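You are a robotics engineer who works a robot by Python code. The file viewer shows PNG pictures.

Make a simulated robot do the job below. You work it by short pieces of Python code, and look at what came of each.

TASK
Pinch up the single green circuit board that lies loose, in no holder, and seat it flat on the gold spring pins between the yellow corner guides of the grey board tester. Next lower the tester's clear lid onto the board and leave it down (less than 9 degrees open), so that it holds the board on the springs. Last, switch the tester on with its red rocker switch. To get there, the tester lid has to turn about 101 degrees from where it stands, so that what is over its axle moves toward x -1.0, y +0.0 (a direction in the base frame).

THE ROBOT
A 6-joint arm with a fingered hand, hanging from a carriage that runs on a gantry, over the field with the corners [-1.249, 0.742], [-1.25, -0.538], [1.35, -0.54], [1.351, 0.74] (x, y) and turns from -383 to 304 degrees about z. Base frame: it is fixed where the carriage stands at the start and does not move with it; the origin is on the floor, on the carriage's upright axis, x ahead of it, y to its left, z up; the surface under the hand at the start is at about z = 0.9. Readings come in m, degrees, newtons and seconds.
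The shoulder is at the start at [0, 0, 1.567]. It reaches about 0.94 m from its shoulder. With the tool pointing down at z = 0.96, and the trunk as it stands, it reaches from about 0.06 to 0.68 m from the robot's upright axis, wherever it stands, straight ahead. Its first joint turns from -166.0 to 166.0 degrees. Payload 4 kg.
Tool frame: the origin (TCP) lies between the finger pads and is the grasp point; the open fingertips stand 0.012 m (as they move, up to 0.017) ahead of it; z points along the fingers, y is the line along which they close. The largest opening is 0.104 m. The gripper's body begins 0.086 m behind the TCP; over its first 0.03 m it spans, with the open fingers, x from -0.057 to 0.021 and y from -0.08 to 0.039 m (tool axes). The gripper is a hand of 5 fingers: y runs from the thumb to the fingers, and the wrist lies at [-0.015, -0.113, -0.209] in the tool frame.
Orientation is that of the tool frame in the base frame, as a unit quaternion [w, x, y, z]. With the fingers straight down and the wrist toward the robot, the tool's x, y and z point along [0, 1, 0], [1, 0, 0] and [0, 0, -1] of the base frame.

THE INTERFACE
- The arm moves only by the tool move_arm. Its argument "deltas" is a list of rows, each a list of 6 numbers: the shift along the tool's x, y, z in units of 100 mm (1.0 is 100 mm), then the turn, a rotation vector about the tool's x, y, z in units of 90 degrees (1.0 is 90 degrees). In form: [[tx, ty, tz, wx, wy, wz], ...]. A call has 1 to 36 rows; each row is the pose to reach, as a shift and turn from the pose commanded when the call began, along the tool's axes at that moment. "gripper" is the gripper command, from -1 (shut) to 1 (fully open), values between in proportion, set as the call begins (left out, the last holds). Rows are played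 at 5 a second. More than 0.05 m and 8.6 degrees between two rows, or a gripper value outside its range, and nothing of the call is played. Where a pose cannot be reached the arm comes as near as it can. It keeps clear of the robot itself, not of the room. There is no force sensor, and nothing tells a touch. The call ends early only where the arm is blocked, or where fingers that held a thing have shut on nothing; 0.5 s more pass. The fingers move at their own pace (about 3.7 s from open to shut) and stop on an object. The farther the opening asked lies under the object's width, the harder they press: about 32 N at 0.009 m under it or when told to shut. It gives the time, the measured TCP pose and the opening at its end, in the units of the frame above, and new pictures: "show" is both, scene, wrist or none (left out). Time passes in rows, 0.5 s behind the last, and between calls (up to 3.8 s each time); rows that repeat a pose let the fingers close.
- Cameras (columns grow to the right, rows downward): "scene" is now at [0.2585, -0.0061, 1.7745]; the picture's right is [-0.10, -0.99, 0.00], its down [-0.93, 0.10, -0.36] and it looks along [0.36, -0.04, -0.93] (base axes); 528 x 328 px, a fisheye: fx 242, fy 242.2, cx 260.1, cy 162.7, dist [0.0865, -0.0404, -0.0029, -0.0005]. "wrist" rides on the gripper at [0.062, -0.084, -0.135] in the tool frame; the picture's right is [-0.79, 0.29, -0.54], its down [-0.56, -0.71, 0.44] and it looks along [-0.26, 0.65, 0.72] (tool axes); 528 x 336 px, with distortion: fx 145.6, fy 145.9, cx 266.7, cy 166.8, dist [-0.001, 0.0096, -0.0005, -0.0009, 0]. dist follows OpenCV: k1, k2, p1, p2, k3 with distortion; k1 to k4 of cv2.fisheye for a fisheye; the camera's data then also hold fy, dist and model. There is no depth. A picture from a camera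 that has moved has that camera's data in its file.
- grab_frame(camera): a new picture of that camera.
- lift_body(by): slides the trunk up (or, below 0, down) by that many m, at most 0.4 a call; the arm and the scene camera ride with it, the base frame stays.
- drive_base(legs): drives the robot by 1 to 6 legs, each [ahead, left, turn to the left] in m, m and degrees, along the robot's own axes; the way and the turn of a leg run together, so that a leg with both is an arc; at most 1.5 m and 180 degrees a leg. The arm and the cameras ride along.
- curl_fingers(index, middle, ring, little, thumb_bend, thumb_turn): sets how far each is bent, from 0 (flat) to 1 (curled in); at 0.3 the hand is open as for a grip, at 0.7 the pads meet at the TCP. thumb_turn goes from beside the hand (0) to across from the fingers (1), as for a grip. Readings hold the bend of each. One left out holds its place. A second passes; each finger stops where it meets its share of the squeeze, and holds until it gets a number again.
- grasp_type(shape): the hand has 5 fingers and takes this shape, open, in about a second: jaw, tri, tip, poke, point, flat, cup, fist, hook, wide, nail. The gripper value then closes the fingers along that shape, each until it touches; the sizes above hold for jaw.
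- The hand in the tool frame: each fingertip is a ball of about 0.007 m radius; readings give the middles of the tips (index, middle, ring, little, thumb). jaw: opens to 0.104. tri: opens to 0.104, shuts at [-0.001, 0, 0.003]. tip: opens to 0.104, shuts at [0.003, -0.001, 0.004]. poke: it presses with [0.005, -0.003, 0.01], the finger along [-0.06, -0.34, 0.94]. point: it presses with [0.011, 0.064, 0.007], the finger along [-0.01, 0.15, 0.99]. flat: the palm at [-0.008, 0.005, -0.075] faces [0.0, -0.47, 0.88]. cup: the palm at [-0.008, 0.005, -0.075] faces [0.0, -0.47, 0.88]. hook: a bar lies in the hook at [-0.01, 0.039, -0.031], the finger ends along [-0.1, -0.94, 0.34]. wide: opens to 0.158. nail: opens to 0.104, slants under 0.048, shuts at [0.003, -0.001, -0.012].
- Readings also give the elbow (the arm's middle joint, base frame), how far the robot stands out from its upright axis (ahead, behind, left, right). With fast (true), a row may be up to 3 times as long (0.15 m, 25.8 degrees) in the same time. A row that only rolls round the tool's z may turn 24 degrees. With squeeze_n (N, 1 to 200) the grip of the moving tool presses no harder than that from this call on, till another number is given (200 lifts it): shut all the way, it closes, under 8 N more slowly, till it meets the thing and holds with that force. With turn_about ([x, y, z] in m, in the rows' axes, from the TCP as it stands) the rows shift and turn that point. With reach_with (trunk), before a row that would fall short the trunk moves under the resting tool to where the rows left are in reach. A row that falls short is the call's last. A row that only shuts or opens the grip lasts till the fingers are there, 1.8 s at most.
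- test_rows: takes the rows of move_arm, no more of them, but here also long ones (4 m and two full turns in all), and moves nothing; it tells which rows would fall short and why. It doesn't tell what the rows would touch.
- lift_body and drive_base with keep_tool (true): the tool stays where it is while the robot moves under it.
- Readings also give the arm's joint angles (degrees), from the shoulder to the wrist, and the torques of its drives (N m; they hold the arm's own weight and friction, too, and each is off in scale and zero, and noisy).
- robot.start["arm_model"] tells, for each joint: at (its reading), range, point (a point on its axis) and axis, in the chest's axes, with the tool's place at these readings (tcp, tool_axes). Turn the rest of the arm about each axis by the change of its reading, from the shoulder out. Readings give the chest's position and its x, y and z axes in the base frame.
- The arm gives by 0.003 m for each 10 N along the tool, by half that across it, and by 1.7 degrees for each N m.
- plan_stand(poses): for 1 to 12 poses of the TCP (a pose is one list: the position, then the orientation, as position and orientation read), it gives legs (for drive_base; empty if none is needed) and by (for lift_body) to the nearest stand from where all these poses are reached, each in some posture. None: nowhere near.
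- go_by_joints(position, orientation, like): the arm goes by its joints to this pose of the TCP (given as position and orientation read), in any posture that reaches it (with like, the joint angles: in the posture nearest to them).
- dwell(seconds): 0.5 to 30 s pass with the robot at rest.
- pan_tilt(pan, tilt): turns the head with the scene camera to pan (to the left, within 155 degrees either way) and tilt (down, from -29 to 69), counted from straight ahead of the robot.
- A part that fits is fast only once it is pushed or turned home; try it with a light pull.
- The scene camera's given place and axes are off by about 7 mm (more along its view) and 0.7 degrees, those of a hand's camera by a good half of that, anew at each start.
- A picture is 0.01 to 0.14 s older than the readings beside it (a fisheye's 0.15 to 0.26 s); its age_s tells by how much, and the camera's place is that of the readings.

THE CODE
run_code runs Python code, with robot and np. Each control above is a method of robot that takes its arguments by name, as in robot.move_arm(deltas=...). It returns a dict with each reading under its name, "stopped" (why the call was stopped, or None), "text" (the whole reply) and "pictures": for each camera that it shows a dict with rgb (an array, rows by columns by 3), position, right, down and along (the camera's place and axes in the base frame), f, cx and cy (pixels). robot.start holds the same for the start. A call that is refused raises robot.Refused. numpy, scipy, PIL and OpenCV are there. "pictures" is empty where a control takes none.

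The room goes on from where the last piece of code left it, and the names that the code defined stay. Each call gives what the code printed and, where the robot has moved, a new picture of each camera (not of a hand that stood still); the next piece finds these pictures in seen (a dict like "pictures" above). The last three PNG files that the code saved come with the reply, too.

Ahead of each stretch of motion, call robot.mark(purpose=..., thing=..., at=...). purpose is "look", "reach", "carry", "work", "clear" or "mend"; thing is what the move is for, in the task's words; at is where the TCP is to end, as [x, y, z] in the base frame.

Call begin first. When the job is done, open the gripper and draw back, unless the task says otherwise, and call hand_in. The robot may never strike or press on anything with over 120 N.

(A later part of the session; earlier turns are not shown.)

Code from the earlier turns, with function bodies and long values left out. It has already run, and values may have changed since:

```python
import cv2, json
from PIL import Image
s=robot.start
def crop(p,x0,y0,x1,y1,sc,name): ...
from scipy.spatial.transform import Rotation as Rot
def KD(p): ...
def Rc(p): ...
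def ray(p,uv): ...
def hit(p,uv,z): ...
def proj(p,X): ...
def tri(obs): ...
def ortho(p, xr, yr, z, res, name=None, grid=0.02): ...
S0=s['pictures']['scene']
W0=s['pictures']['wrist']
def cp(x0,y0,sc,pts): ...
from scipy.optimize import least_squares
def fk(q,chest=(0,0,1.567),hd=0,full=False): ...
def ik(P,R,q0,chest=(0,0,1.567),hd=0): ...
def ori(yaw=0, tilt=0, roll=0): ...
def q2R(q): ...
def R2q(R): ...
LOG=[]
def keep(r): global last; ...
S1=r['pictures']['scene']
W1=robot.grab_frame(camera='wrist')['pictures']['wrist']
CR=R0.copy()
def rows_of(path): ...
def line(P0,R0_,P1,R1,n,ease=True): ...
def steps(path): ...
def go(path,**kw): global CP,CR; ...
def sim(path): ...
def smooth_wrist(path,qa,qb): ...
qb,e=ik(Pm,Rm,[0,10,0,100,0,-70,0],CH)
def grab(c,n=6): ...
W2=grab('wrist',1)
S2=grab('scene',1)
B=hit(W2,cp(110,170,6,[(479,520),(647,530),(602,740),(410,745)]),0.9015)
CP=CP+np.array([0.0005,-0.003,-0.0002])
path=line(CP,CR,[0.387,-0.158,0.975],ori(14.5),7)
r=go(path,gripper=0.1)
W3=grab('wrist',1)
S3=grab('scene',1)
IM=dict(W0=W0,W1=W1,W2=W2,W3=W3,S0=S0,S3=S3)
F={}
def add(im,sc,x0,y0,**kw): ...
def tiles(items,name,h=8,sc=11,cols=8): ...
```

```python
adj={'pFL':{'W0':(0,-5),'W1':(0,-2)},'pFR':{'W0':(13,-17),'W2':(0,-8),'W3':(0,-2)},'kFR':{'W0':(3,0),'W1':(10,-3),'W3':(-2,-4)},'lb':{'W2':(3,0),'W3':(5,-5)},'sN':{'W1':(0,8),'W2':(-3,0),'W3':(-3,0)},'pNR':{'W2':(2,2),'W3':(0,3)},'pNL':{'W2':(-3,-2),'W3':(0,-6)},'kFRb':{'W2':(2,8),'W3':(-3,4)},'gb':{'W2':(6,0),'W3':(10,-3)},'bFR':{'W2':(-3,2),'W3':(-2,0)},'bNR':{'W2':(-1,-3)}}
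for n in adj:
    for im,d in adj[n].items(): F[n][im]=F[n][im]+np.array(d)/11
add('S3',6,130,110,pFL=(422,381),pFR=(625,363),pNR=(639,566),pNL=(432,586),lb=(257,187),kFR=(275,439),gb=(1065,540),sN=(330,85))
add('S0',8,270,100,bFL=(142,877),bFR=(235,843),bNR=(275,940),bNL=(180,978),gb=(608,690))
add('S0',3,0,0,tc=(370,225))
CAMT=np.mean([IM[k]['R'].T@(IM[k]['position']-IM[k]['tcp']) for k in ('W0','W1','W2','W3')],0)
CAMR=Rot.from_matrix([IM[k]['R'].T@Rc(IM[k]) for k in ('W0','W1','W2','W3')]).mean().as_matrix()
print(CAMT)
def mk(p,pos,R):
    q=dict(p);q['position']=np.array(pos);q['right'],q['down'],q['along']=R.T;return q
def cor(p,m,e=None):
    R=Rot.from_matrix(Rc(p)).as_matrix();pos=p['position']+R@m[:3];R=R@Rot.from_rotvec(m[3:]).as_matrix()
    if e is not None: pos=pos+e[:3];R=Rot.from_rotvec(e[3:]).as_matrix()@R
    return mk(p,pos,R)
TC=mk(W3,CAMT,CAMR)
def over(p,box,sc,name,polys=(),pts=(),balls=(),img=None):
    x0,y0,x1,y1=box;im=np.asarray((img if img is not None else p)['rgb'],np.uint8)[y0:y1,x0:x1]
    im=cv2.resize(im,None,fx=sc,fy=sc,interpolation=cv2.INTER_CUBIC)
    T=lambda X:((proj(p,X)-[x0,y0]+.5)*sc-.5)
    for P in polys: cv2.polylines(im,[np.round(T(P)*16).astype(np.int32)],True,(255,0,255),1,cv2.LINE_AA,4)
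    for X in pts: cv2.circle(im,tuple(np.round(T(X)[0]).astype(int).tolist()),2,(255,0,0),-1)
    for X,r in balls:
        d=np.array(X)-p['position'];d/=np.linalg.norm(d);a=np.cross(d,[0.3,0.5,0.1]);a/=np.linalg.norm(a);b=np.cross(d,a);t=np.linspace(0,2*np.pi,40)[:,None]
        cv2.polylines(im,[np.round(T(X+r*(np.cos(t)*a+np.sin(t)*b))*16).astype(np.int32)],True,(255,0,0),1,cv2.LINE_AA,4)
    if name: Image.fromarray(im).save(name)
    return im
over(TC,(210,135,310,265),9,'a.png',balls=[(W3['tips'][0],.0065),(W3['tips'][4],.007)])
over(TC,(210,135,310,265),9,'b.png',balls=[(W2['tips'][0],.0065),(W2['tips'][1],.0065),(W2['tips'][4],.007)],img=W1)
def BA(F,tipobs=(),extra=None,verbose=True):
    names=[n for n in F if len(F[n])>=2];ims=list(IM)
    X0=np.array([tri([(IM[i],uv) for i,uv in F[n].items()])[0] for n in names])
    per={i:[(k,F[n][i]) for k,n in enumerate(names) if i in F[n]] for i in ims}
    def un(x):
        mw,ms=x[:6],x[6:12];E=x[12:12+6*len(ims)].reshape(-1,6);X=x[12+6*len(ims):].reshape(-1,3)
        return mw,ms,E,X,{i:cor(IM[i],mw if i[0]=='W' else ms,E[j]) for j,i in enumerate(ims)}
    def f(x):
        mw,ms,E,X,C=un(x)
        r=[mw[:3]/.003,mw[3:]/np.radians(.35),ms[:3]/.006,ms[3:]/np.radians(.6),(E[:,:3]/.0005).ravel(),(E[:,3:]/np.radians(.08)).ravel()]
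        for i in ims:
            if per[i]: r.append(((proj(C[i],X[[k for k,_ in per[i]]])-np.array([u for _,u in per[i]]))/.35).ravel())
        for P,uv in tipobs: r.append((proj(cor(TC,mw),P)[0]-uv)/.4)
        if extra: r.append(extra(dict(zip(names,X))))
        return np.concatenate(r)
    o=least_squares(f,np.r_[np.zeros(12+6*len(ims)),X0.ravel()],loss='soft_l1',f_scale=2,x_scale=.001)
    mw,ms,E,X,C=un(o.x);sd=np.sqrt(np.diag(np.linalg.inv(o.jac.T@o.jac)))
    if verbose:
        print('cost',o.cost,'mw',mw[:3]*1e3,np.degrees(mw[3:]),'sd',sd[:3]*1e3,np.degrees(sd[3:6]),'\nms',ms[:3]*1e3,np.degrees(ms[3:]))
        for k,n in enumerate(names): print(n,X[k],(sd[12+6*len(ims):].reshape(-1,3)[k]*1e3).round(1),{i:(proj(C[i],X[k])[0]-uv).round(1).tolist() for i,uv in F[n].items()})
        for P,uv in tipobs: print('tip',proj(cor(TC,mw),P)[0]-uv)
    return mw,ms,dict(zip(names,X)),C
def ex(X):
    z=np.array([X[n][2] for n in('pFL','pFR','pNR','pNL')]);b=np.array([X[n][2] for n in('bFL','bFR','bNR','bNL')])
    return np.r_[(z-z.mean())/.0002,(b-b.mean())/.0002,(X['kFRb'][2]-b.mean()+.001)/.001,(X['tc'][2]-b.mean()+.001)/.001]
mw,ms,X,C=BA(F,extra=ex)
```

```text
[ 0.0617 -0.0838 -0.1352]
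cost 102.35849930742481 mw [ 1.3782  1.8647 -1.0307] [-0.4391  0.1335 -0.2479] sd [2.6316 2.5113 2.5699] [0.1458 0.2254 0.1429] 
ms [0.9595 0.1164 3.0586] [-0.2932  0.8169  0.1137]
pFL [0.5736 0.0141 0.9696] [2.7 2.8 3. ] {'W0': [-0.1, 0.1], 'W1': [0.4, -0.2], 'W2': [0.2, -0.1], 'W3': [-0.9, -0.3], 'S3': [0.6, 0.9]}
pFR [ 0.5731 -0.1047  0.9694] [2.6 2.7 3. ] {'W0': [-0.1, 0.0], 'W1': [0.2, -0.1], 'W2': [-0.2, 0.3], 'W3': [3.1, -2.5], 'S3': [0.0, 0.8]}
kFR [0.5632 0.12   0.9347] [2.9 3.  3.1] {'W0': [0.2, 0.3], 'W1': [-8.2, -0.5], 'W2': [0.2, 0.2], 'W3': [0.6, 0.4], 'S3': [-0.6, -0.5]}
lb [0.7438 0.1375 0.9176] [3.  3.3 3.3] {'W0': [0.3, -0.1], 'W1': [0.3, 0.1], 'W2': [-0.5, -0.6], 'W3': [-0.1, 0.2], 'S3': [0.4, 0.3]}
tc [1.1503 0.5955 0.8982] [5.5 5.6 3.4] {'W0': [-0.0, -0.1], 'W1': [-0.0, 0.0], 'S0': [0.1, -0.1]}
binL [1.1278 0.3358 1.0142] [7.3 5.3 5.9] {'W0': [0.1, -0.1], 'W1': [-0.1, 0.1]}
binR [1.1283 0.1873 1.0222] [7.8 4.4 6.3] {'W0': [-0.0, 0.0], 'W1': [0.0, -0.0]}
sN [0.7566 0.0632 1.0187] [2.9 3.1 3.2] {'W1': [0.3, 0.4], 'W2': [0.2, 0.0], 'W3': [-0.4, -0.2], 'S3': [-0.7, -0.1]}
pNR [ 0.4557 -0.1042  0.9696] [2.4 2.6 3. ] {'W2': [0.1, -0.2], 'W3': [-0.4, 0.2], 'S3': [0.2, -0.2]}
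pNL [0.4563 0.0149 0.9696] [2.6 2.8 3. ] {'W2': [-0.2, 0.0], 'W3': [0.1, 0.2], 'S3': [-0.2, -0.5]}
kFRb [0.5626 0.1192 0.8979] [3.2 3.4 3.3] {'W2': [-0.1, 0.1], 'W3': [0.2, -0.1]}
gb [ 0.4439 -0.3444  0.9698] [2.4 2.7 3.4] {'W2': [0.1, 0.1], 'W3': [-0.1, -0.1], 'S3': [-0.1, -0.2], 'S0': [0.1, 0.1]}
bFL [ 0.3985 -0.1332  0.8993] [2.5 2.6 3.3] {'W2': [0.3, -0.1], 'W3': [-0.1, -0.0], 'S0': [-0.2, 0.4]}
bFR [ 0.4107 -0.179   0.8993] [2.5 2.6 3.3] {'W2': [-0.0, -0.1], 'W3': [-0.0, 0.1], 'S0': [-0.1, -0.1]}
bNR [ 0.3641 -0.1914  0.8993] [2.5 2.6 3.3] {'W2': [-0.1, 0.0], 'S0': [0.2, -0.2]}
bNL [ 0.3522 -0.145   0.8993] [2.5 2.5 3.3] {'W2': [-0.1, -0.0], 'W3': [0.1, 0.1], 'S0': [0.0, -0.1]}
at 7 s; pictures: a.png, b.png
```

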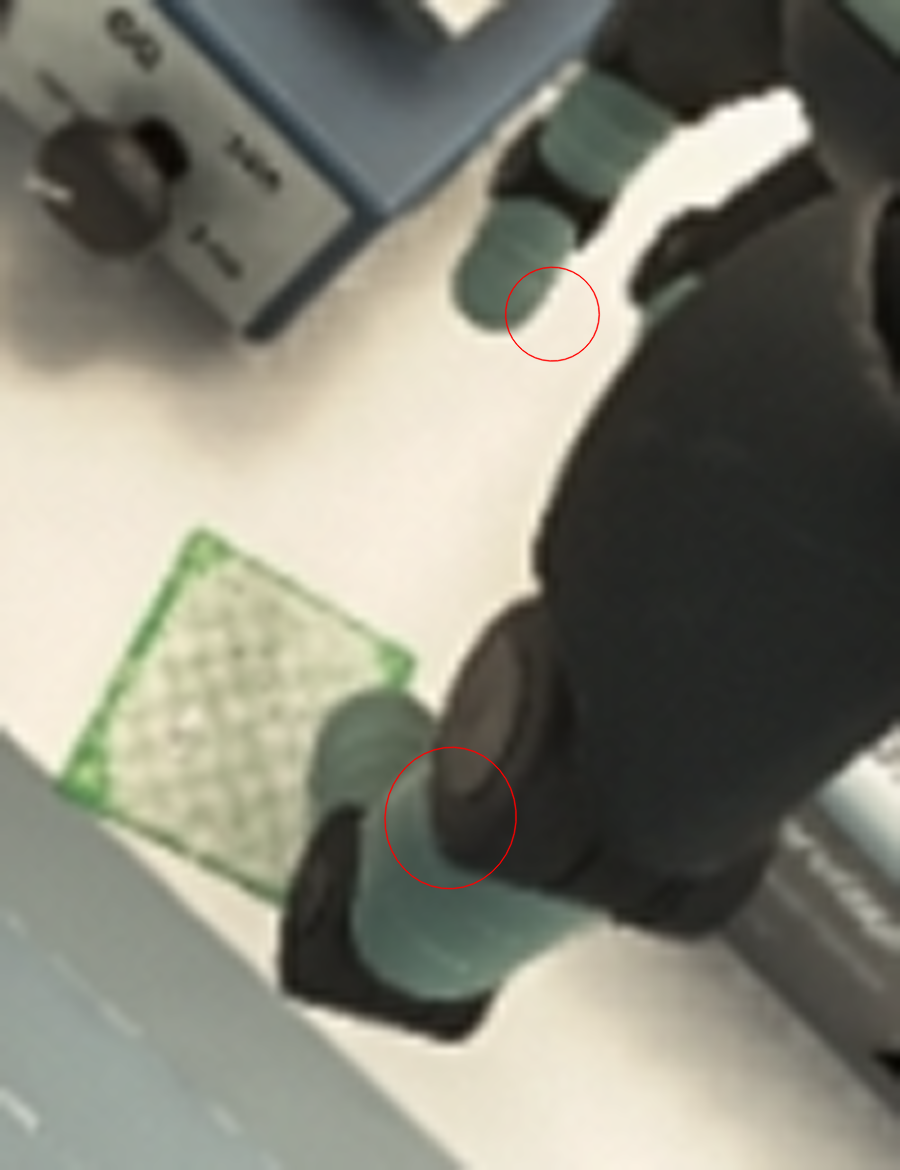

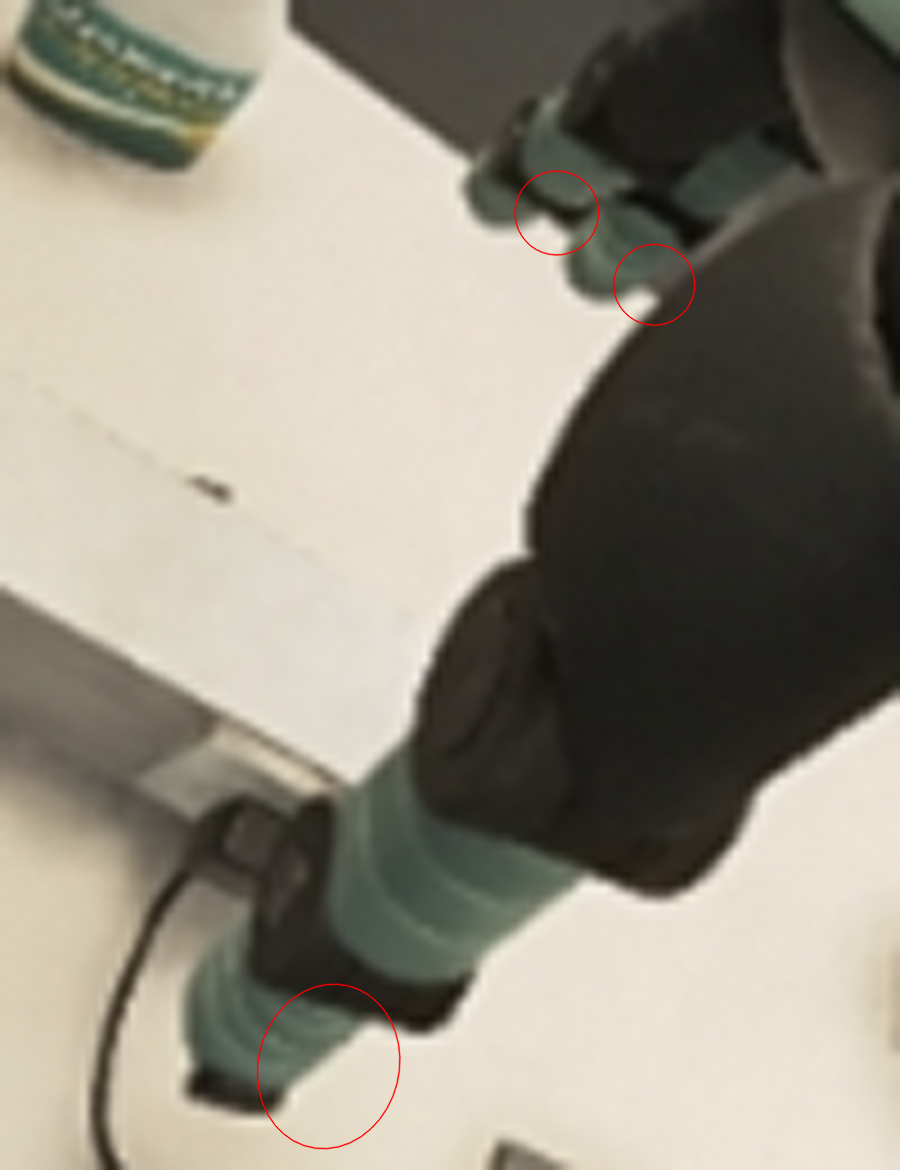

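```python
del F['kFR']['W1'],F['pFR']['W3']
TIP=[(W3['tips'][0],cp(210,135,9,(499,286))),(W3['tips'][4],cp(210,135,9,(378,757))),(W2['tips'][0],cp(210,135,9,(505,186))),(W2['tips'][1],cp(210,135,9,(606,260))),(W2['tips'][4],cp(210,135,9,(256,1012)))]
import inspect
def BA(F,tipobs=(),extra=None,verbose=True):
    names=[n for n in F if len(F[n])>=2];ims=list(IM)
    X0=np.array([tri([(IM[i],uv) for i,uv in F[n].items()])[0] for n in names])
    per={i:[(k,F[n][i]) for k,n in enumerate(names) if i in F[n]] for i in ims}
    def un(x):
        mw,ms=x[:6],x[6:12];E=x[12:12+6*len(ims)].reshape(-1,6);X=x[12+6*len(ims):].reshape(-1,3)
        return mw,ms,E,X,{i:cor(IM[i],mw if i[0]=='W' else ms,E[j]) for j,i in enumerate(ims)}
    def f(x):
        mw,ms,E,X,C=un(x)
        r=[mw[:3]/.005,mw[3:]/np.radians(.4),ms[:3]/.008,ms[3:]/np.radians(.7),(E[:,:3]/.0005).ravel(),(E[:,3:]/np.radians(.08)).ravel()]
        for i in ims:
            if per[i]: r.append(((proj(C[i],X[[k for k,_ in per[i]]])-np.array([u for _,u in per[i]]))/.35).ravel())
        for P,uv in tipobs: r.append((proj(cor(TC,mw),P)[0]-uv)/.4)
        if extra: r.append(extra(dict(zip(names,X))))
        return np.concatenate(r)
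    o=least_squares(f,np.r_[np.zeros(12+6*len(ims)),X0.ravel()],loss='soft_l1',f_scale=2,x_scale=.001)
    mw,ms,E,X,C=un(o.x);sd=np.sqrt(np.diag(np.linalg.inv(o.jac.T@o.jac)))
    if verbose:
        print('cost',o.cost,'mw',mw[:3]*1e3,np.degrees(mw[3:]),'sd',sd[:3]*1e3,np.degrees(sd[3:6]),'\nms',ms[:3]*1e3,np.degrees(ms[3:]))
        for k,n in enumerate(names): print(n,X[k],(sd[12+6*len(ims):].reshape(-1,3)[k]*1e3).round(1),{i:(proj(C[i],X[k])[0]-uv).round(1).tolist() for i,uv in F[n].items()})
        for P,uv in tipobs: print('tip',proj(cor(TC,mw),P)[0]-uv)
    return mw,ms,dict(zip(names,X)),C
mw,ms,X,C=BA(F,TIP,extra=ex)
over(cor(TC,mw),(210,135,310,265),9,'a.png',balls=[(W3['tips'][0],.0065),(W3['tips'][4],.007)])
over(cor(TC,mw),(210,135,310,265),9,'b.png',balls=[(W2['tips'][0],.0065),(W2['tips'][1],.0065),(W2['tips'][4],.007)],img=W1)
```

```text
cost 32.18713170303356 mw [ 7.3318  3.4525 -2.4997] [-0.213   0.1    -0.2146] sd [0.5752 0.5776 0.8558] [0.1433 0.1867 0.12  ] 
ms [ 5.4795 -0.0614 -0.5963] [-0.1231  0.7775  0.0463]
pFL [0.5746 0.0097 0.9743] [1.2 0.9 1.1] {'W0': [0.0, 0.2], 'W1': [0.0, -0.2], 'W2': [0.6, -0.2], 'W3': [-0.6, -0.4], 'S3': [0.6, 0.8]}
pFR [ 0.5746 -0.1088  0.9744] [1.1 0.9 1.1] {'W0': [0.1, -0.0], 'W1': [-0.0, -0.1], 'W2': [0.1, -0.1], 'S3': [0.0, 0.6]}
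kFR [0.564  0.1166 0.9393] [1.3 1.2 1.4] {'W0': [-0.2, 0.2], 'W2': [-0.1, 0.0], 'W3': [0.4, 0.2], 'S3': [-0.8, -0.5]}
lb [0.7444 0.1334 0.9228] [1.6 1.4 1.7] {'W0': [0.4, -0.1], 'W1': [-0.0, -0.0], 'W2': [-0.4, -0.4], 'W3': [0.1, 0.3], 'S3': [0.4, 0.2]}
tc [1.1523 0.5943 0.9022] [4.3 4.2 1.9] {'W0': [-0.0, -0.0], 'W1': [-0.0, 0.0], 'S0': [0.0, -0.1]}
binL [1.1296 0.3332 1.0185] [6.7 4.3 5.1] {'W0': [0.1, -0.1], 'W1': [-0.0, 0.1]}
binR [1.1303 0.1843 1.0263] [7.4 3.1 5.6] {'W0': [-0.0, 0.0], 'W1': [0.0, -0.0]}
sN [0.7571 0.0591 1.0239] [1.5 1.2 1.4] {'W1': [0.1, 0.2], 'W2': [0.3, 0.2], 'W3': [-0.3, -0.2], 'S3': [-0.6, -0.2]}
pNR [ 0.4561 -0.1086  0.9744] [0.9 0.7 1.1] {'W2': [0.1, -0.1], 'W3': [-0.3, 0.0], 'S3': [0.2, -0.1]}
pNL [0.4566 0.0102 0.9744] [0.9 0.8 1.1] {'W2': [-0.2, 0.1], 'W3': [0.2, 0.1], 'S3': [-0.1, -0.4]}
kFRb [0.5638 0.1158 0.902 ] [1.9 1.7 1.7] {'W2': [-0.1, 0.1], 'W3': [0.2, -0.1]}
gb [ 0.4452 -0.3488  0.9729] [1.1 1.6 1.6] {'W2': [-0.0, 0.0], 'W3': [0.0, 0.0], 'S3': [-0.1, -0.2], 'S0': [0.1, 0.1]}
bFL [ 0.3995 -0.1374  0.9032] [0.9 0.8 1.6] {'W2': [0.2, -0.1], 'W3': [-0.1, -0.0], 'S0': [-0.2, 0.4]}
bFR [ 0.4117 -0.1831  0.9032] [1.  0.9 1.6] {'W2': [-0.1, -0.1], 'W3': [0.0, 0.1], 'S0': [-0.1, -0.1]}
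bNR [ 0.3652 -0.1957  0.9032] [0.9 1.  1.6] {'W2': [-0.1, 0.0], 'S0': [0.2, -0.2]}
bNL [ 0.3532 -0.1493  0.9032] [0.8 0.8 1.6] {'W2': [-0.2, -0.0], 'W3': [0.1, 0.0], 'S0': [0.1, -0.1]}
tip [-0.2155 -0.2452]
tip [0.2267 1.3614]
tip [0.2522 0.0646]
tip [-0.1272 -0.1529]
tip [-0.0839 -0.4676]
at 7 s; pictures: a.png, b.png
```

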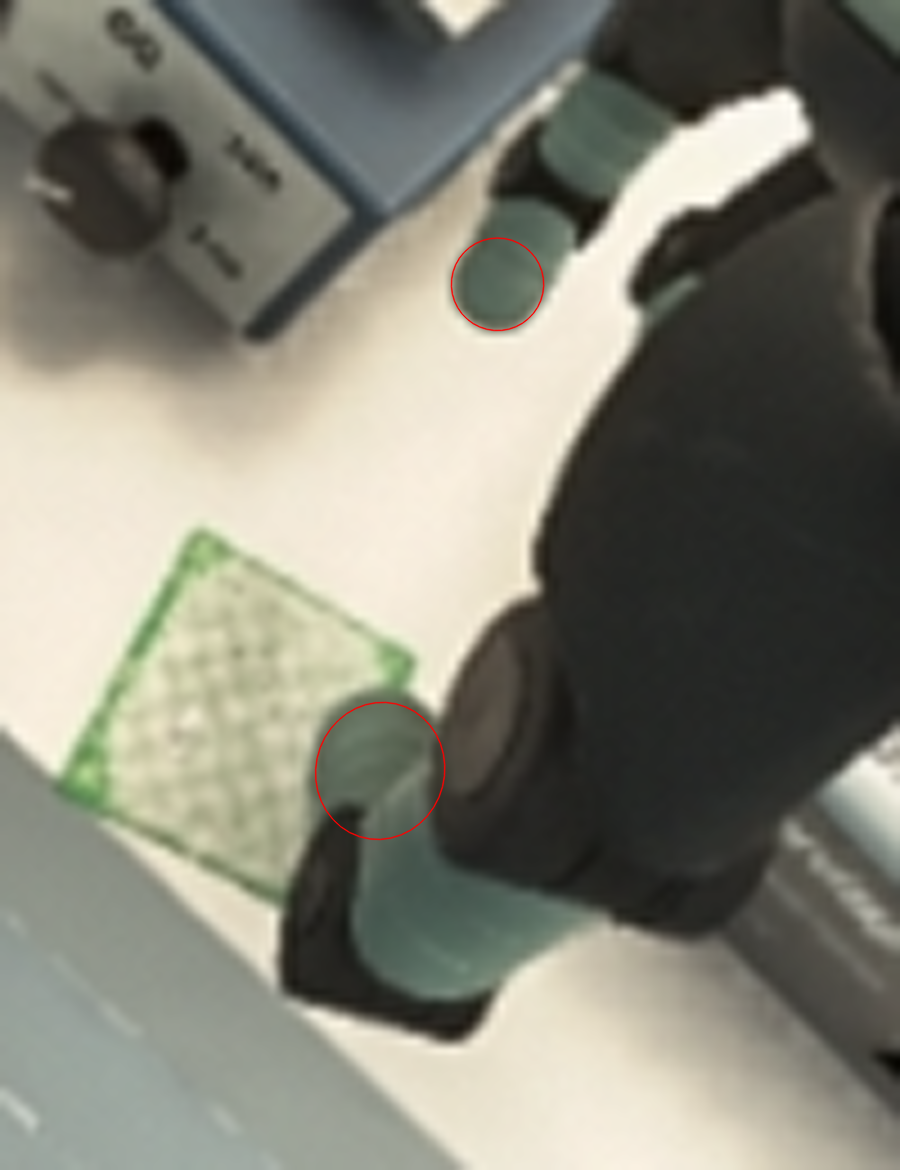

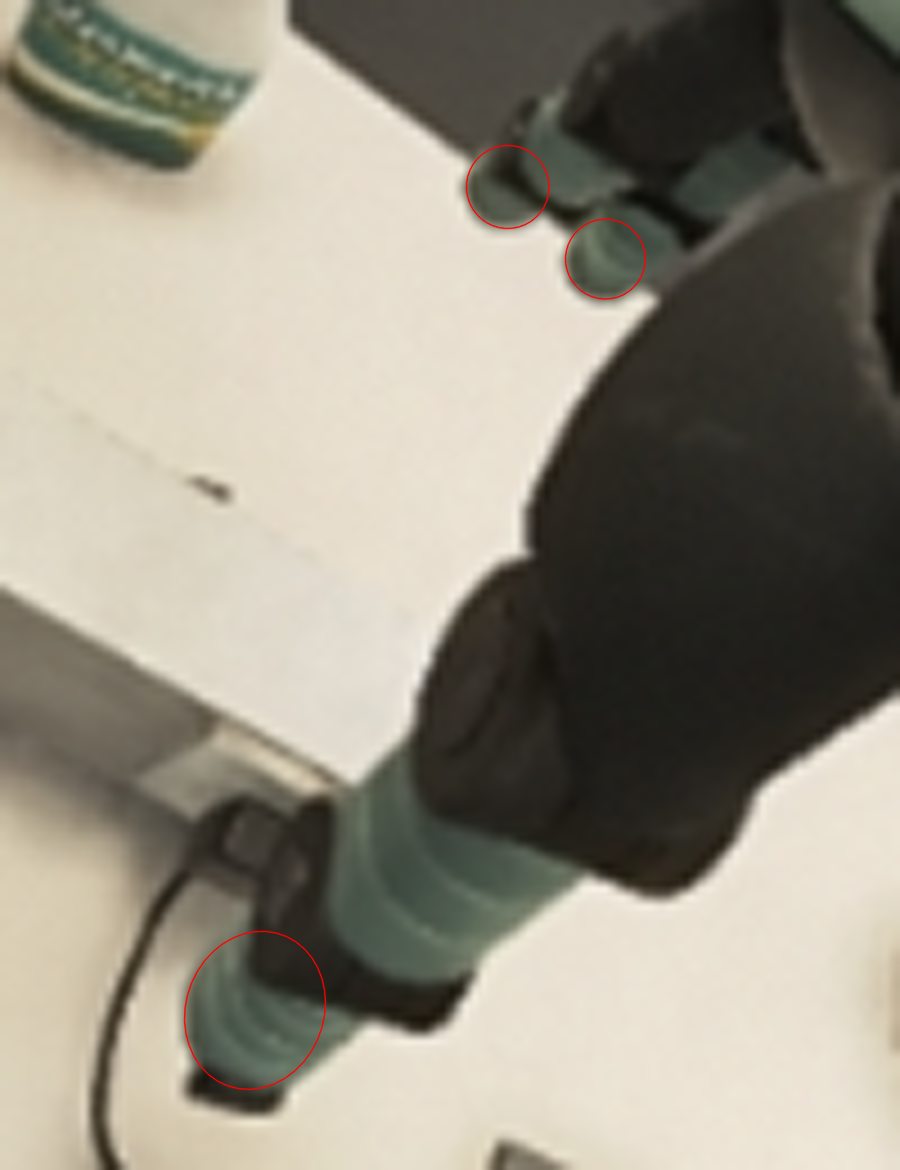

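```python
TIP[1]=(W3['tips'][4],cp(210,135,9,(381,763)));TIP[4]=(W2['tips'][4],cp(210,135,9,(260,1008)))
mw,ms,X,C=BA(F,TIP,extra=ex,verbose=False);print(mw,[X[n] for n in('bFL','bFR','bNR','bNL','gb')])
print('tester bottom corner',hit(C['W2'],cp(110,170,6,(746,572)),0.901),hit(C['S0'],cp(270,100,8,(306,829)),0.901))
print('top',hit(C['W2'],cp(110,170,6,[(822,575),(1250,772)]),0.965))
print('hot plate',tri([(C['W2'],cp(110,170,6,(540,358))),(C['W3'],cp(150,120,6,(610,233)))]))
a=ortho(C['W2'],(0.33,0.63),(-0.39,-0.09),0.966,0.0004,None,0.02);b=ortho(C['S3'],(0.33,0.63),(-0.39,-0.09),0.966,0.0004,None,0.02)
Image.fromarray(np.hstack([a,b])).save('a.png')
a=ortho(C['W3'],(0.33,0.63),(-0.39,-0.09),0.966,0.0004,None,0.02);b=ortho(C['S3'],(0.23,0.53),(-0.29,0.01),1.04,0.0004,None,0.02)
Image.fromarray(np.hstack([a[:750,:750],b[:750,:750]])).save('b.png')
over(cor(TC,mw),(230,110,370,260),7,'c.png',balls=[(t,.0065) for t in W3['tips']])
```

```text
[ 0.007   0.0033 -0.0031 -0.0041  0.0028 -0.0034] [array([ 0.3991, -0.1372,  0.9035]), array([ 0.4113, -0.183 ,  0.9035]), array([ 0.3648, -0.1954,  0.9034]), array([ 0.3529, -0.1491,  0.9034]), array([ 0.4446, -0.3487,  0.9734])]
tester bottom corner [[ 0.4118 -0.2201  0.901 ]] [[ 0.4138 -0.2178  0.901 ]]
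top [[ 0.4125 -0.215   0.965 ]
 [ 0.4104 -0.3792  0.965 ]]
hot plate (array([ 0.4318, -0.1212,  0.9573]), [array([-0.9, -0.2]), array([0.8, 0.5])])
at 7 s; pictures: a.png, b.png, c.png
```

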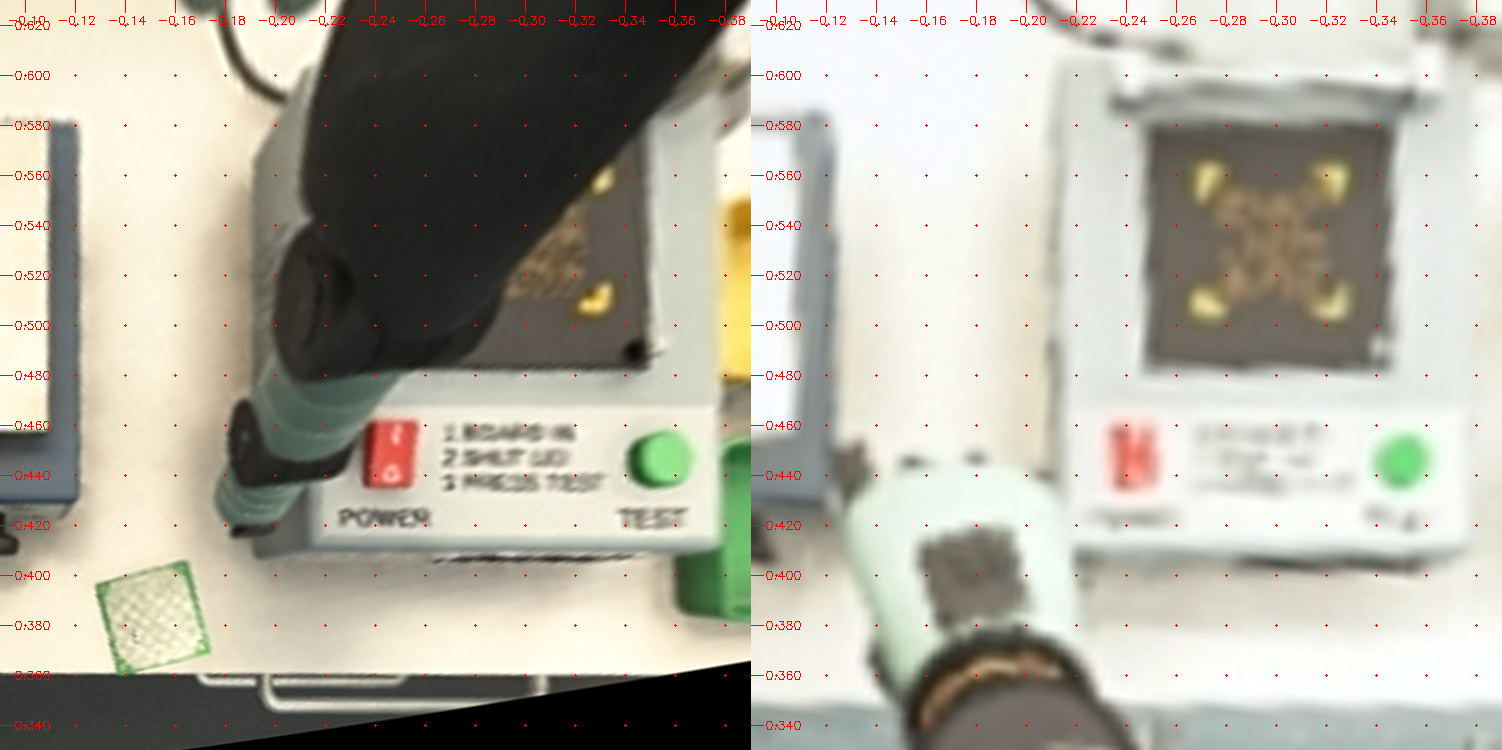

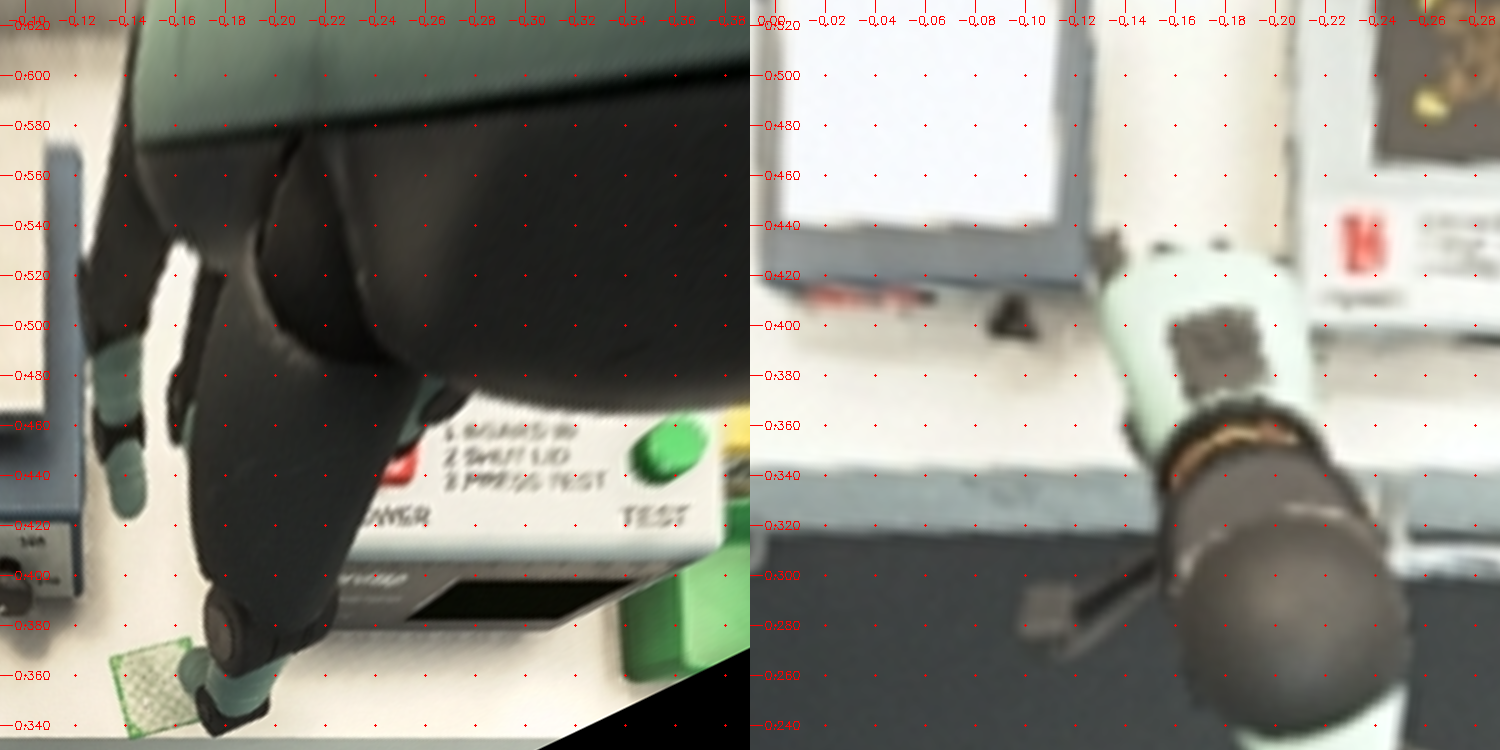

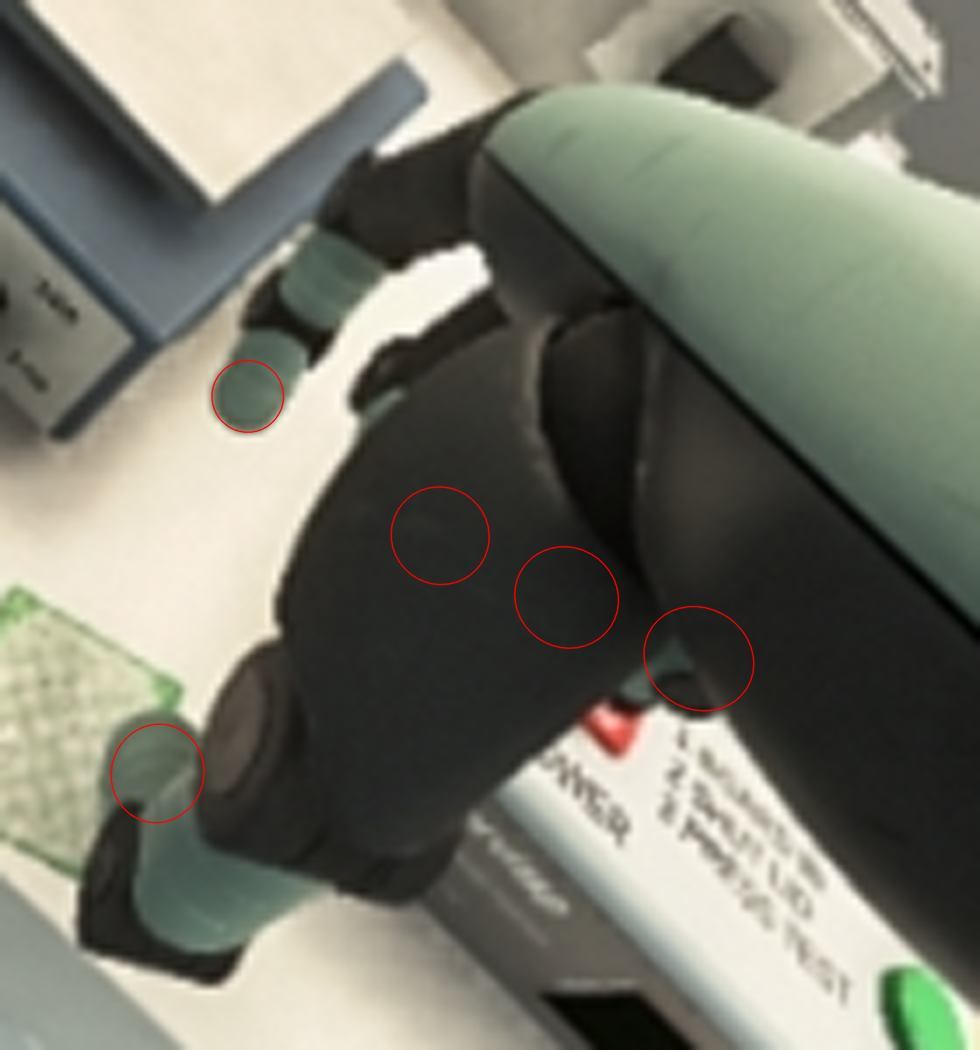

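```python
for yaw in (97,100,-83,-80):
    for ch in [(0.03,-0.149,1.567),(0.03,-0.149,1.645),(0.03,-0.3,1.567),(0.03,-0.3,1.645),(0.06,-0.36,1.567),(0.03,0,1.567),(0.03,0,1.645)]:
        o=[]
        for z in (0.902,0.96,1.0):
            q,e=ik(np.array([0.384,-0.166,z]),ori(yaw),[np.sign(yaw)*20,10,0,70,-np.sign(yaw)*60,-45,-np.sign(yaw)*30],ch);o.append((q.round(0).astype(int).tolist(),round(float(e),4)))
        print(yaw,ch,o)
crop(W1,195,250,315,336,12,'a.png');crop(W0,240,250,360,336,12,'b.png');crop(W3,350,100,450,170,12,'c.png')
```

```text
97 (0.03, -0.149, 1.567) [([29, 29, 0, 31, -84, -61, -50], 0.0172), ([29, 44, 0, 6, -84, -61, -54], 0.0477), ([24, 4, 0, 88, -84, -61, -30], 0.1036)]
97 (0.03, -0.149, 1.645) [([28, 29, 0, 18, -59, -55, -77], 0.0), ([30, 25, 0, 38, -84, -61, -50], 0.0021), ([29, 34, 0, 22, -84, -61, -51], 0.03)]
97 (0.03, -0.3, 1.567) [([8, 16, 0, 58, -84, -54, -27], 0.0), ([6, 10, 0, 76, -84, -55, -17], 0.0408), ([4, 5, 0, 89, -84, -55, -11], 0.064)]
97 (0.03, -0.3, 1.645) [([7, 20, 0, 35, -60, -47, -55], 0.0), ([8, 16, 0, 54, -78, -53, -34], 0.0), ([7, 15, 0, 63, -84, -55, -23], 0.0146)]
97 (0.06, -0.36, 1.567) [([-1, 11, 0, 66, -79, -52, -21], 0.0), ([-3, 7, 0, 82, -84, -54, -9], 0.0258), ([-4, 4, 0, 93, -84, -54, -3], 0.0477)]
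97 (0.03, 0, 1.567) [([45, 42, 0, 9, -70, -67, -79], 0.0), ([45, 47, 0, 6, -84, -68, -66], 0.0134), ([44, 52, 0, 2, -84, -69, -64], 0.032)]
97 (0.03, 0, 1.645) [([42, 40, 0, 2, -45, -58, -104], 0.0224), ([44, 44, 0, 2, -58, -64, -92], 0.002), ([45, 41, 0, 15, -81, -68, -67], 0.0)]
100 (0.03, -0.149, 1.567) [([29, 30, 0, 29, -84, -62, -52], 0.0158), ([29, 44, 0, 5, -84, -62, -56], 0.045), ([23, 5, 0, 86, -84, -62, -33], 0.1076)]
100 (0.03, -0.149, 1.645) [([27, 31, 0, 13, -57, -55, -82], 0.0), ([29, 26, 0, 36, -84, -62, -52], 0.0014), ([28, 35, 0, 20, -84, -62, -54], 0.0279)]
100 (0.03, -0.3, 1.567) [([8, 18, 0, 55, -84, -55, -29], 0.0017), ([5, 11, 0, 74, -84, -56, -19], 0.045), ([4, 6, 0, 88, -84, -56, -14], 0.0687)]
100 (0.03, -0.3, 1.645) [([6, 22, 0, 32, -60, -48, -58], 0.0), ([8, 18, 0, 51, -78, -54, -36], 0.0), ([7, 17, 0, 60, -84, -55, -26], 0.0177)]
100 (0.06, -0.36, 1.567) [([-1, 12, 0, 64, -81, -53, -22], 0.0), ([-3, 8, 0, 80, -84, -54, -11], 0.0305), ([-4, 4, 0, 92, -84, -55, -6], 0.0526)]
100 (0.03, 0, 1.567) [([44, 43, 0, 6, -67, -67, -84], 0.0), ([45, 48, 0, 6, -84, -70, -67], 0.0114), ([43, 52, 0, 2, -84, -70, -65], 0.0311)]
100 (0.03, 0, 1.645) [([41, 40, 0, 2, -44, -59, -106], 0.0236), ([43, 44, 0, 2, -58, -65, -94], 0.0034), ([45, 42, 0, 12, -79, -69, -72], 0.0)]
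-83 (0.03, -0.149, 1.567) [([-28, 7, 0, 69, 84, -56, 30], 0.0214), ([-25, -1, 0, 89, 84, -56, 21], 0.0548), ([-24, -5, 0, 100, 84, -57, 16], 0.0738)]
-83 (0.03, -0.149, 1.645) [([-28, 12, 0, 47, 68, -53, 53], 0.0), ([-29, 9, 0, 62, 84, -56, 33], 0.0074), ([-27, 4, 0, 76, 84, -56, 26], 0.034)]
-83 (0.03, -0.3, 1.567) [([-48, 31, 0, 27, 84, -63, 55], 0.0175), ([-48, 46, 0, 3, 84, -63, 59], 0.0457), ([-43, 4, 0, 87, 84, -61, 35], 0.1054)]
-83 (0.03, -0.3, 1.645) [([-46, 31, 0, 14, 58, -57, 83], 0.0), ([-48, 26, 0, 34, 84, -63, 54], 0.0032), ([-48, 36, 0, 18, 84, -63, 57], 0.0294)]
-83 (0.06, -0.36, 1.567) [([-56, 34, 0, 21, 84, -67, 63], 0.0106), ([-56, 47, 0, 2, 84, -67, 65], 0.0363), ([-51, 6, 0, 81, 84, -65, 45], 0.1182)]
-83 (0.03, 0, 1.567) [([-4, 4, 0, 76, 74, -51, 16], 0.0), ([-3, 3, 0, 89, 84, -53, 1], 0.011), ([-1, 0, 0, 98, 84, -54, -5], 0.0302)]
-83 (0.03, 0, 1.645) [([-2, 7, 0, 56, 55, -43, 38], 0.0), ([-3, 4, 0, 72, 69, -50, 22], 0.0), ([-4, 4, 0, 80, 79, -52, 10], 0.0)]
-80 (0.03, -0.149, 1.567) [([-28, 6, 0, 71, 84, -55, 27], 0.0176), ([-25, -1, 0, 90, 84, -56, 18], 0.0501), ([-24, -5, 0, 101, 84, -56, 13], 0.0689)]
-80 (0.03, -0.149, 1.645) [([-29, 10, 0, 49, 68, -52, 51], 0.0), ([-29, 8, 0, 65, 84, -55, 30], 0.0041), ([-27, 3, 0, 78, 84, -56, 24], 0.0298)]
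-80 (0.03, -0.3, 1.567) [([-48, 29, 0, 29, 84, -62, 53], 0.0195), ([-49, 45, 0, 4, 84, -62, 57], 0.0488), ([-43, 3, 0, 88, 84, -61, 33], 0.1013)]
-80 (0.03, -0.3, 1.645) [([-47, 28, 0, 19, 60, -56, 78], 0.0), ([-48, 25, 0, 36, 84, -62, 52], 0.0044), ([-48, 35, 0, 19, 84, -62, 54], 0.032)]
-80 (0.06, -0.36, 1.567) [([-57, 33, 0, 23, 84, -66, 61], 0.0128), ([-57, 47, 0, 2, 84, -66, 64], 0.0391), ([-52, 5, 0, 84, 84, -64, 42], 0.1147)]
-80 (0.03, 0, 1.567) [([-3, 3, 0, 78, 71, -51, 15], 0.0), ([-3, 3, 0, 90, 84, -53, -2], 0.006), ([-2, 0, 0, 99, 84, -54, -7], 0.025)]
-80 (0.03, 0, 1.645) [([-1, 5, 0, 58, 54, -42, 36], 0.0), ([-3, 3, 0, 74, 66, -49, 21], 0.0), ([-3, 3, 0, 82, 77, -52, 9], 0.0)]
at 7 s; pictures: a.png, b.png, c.png
```

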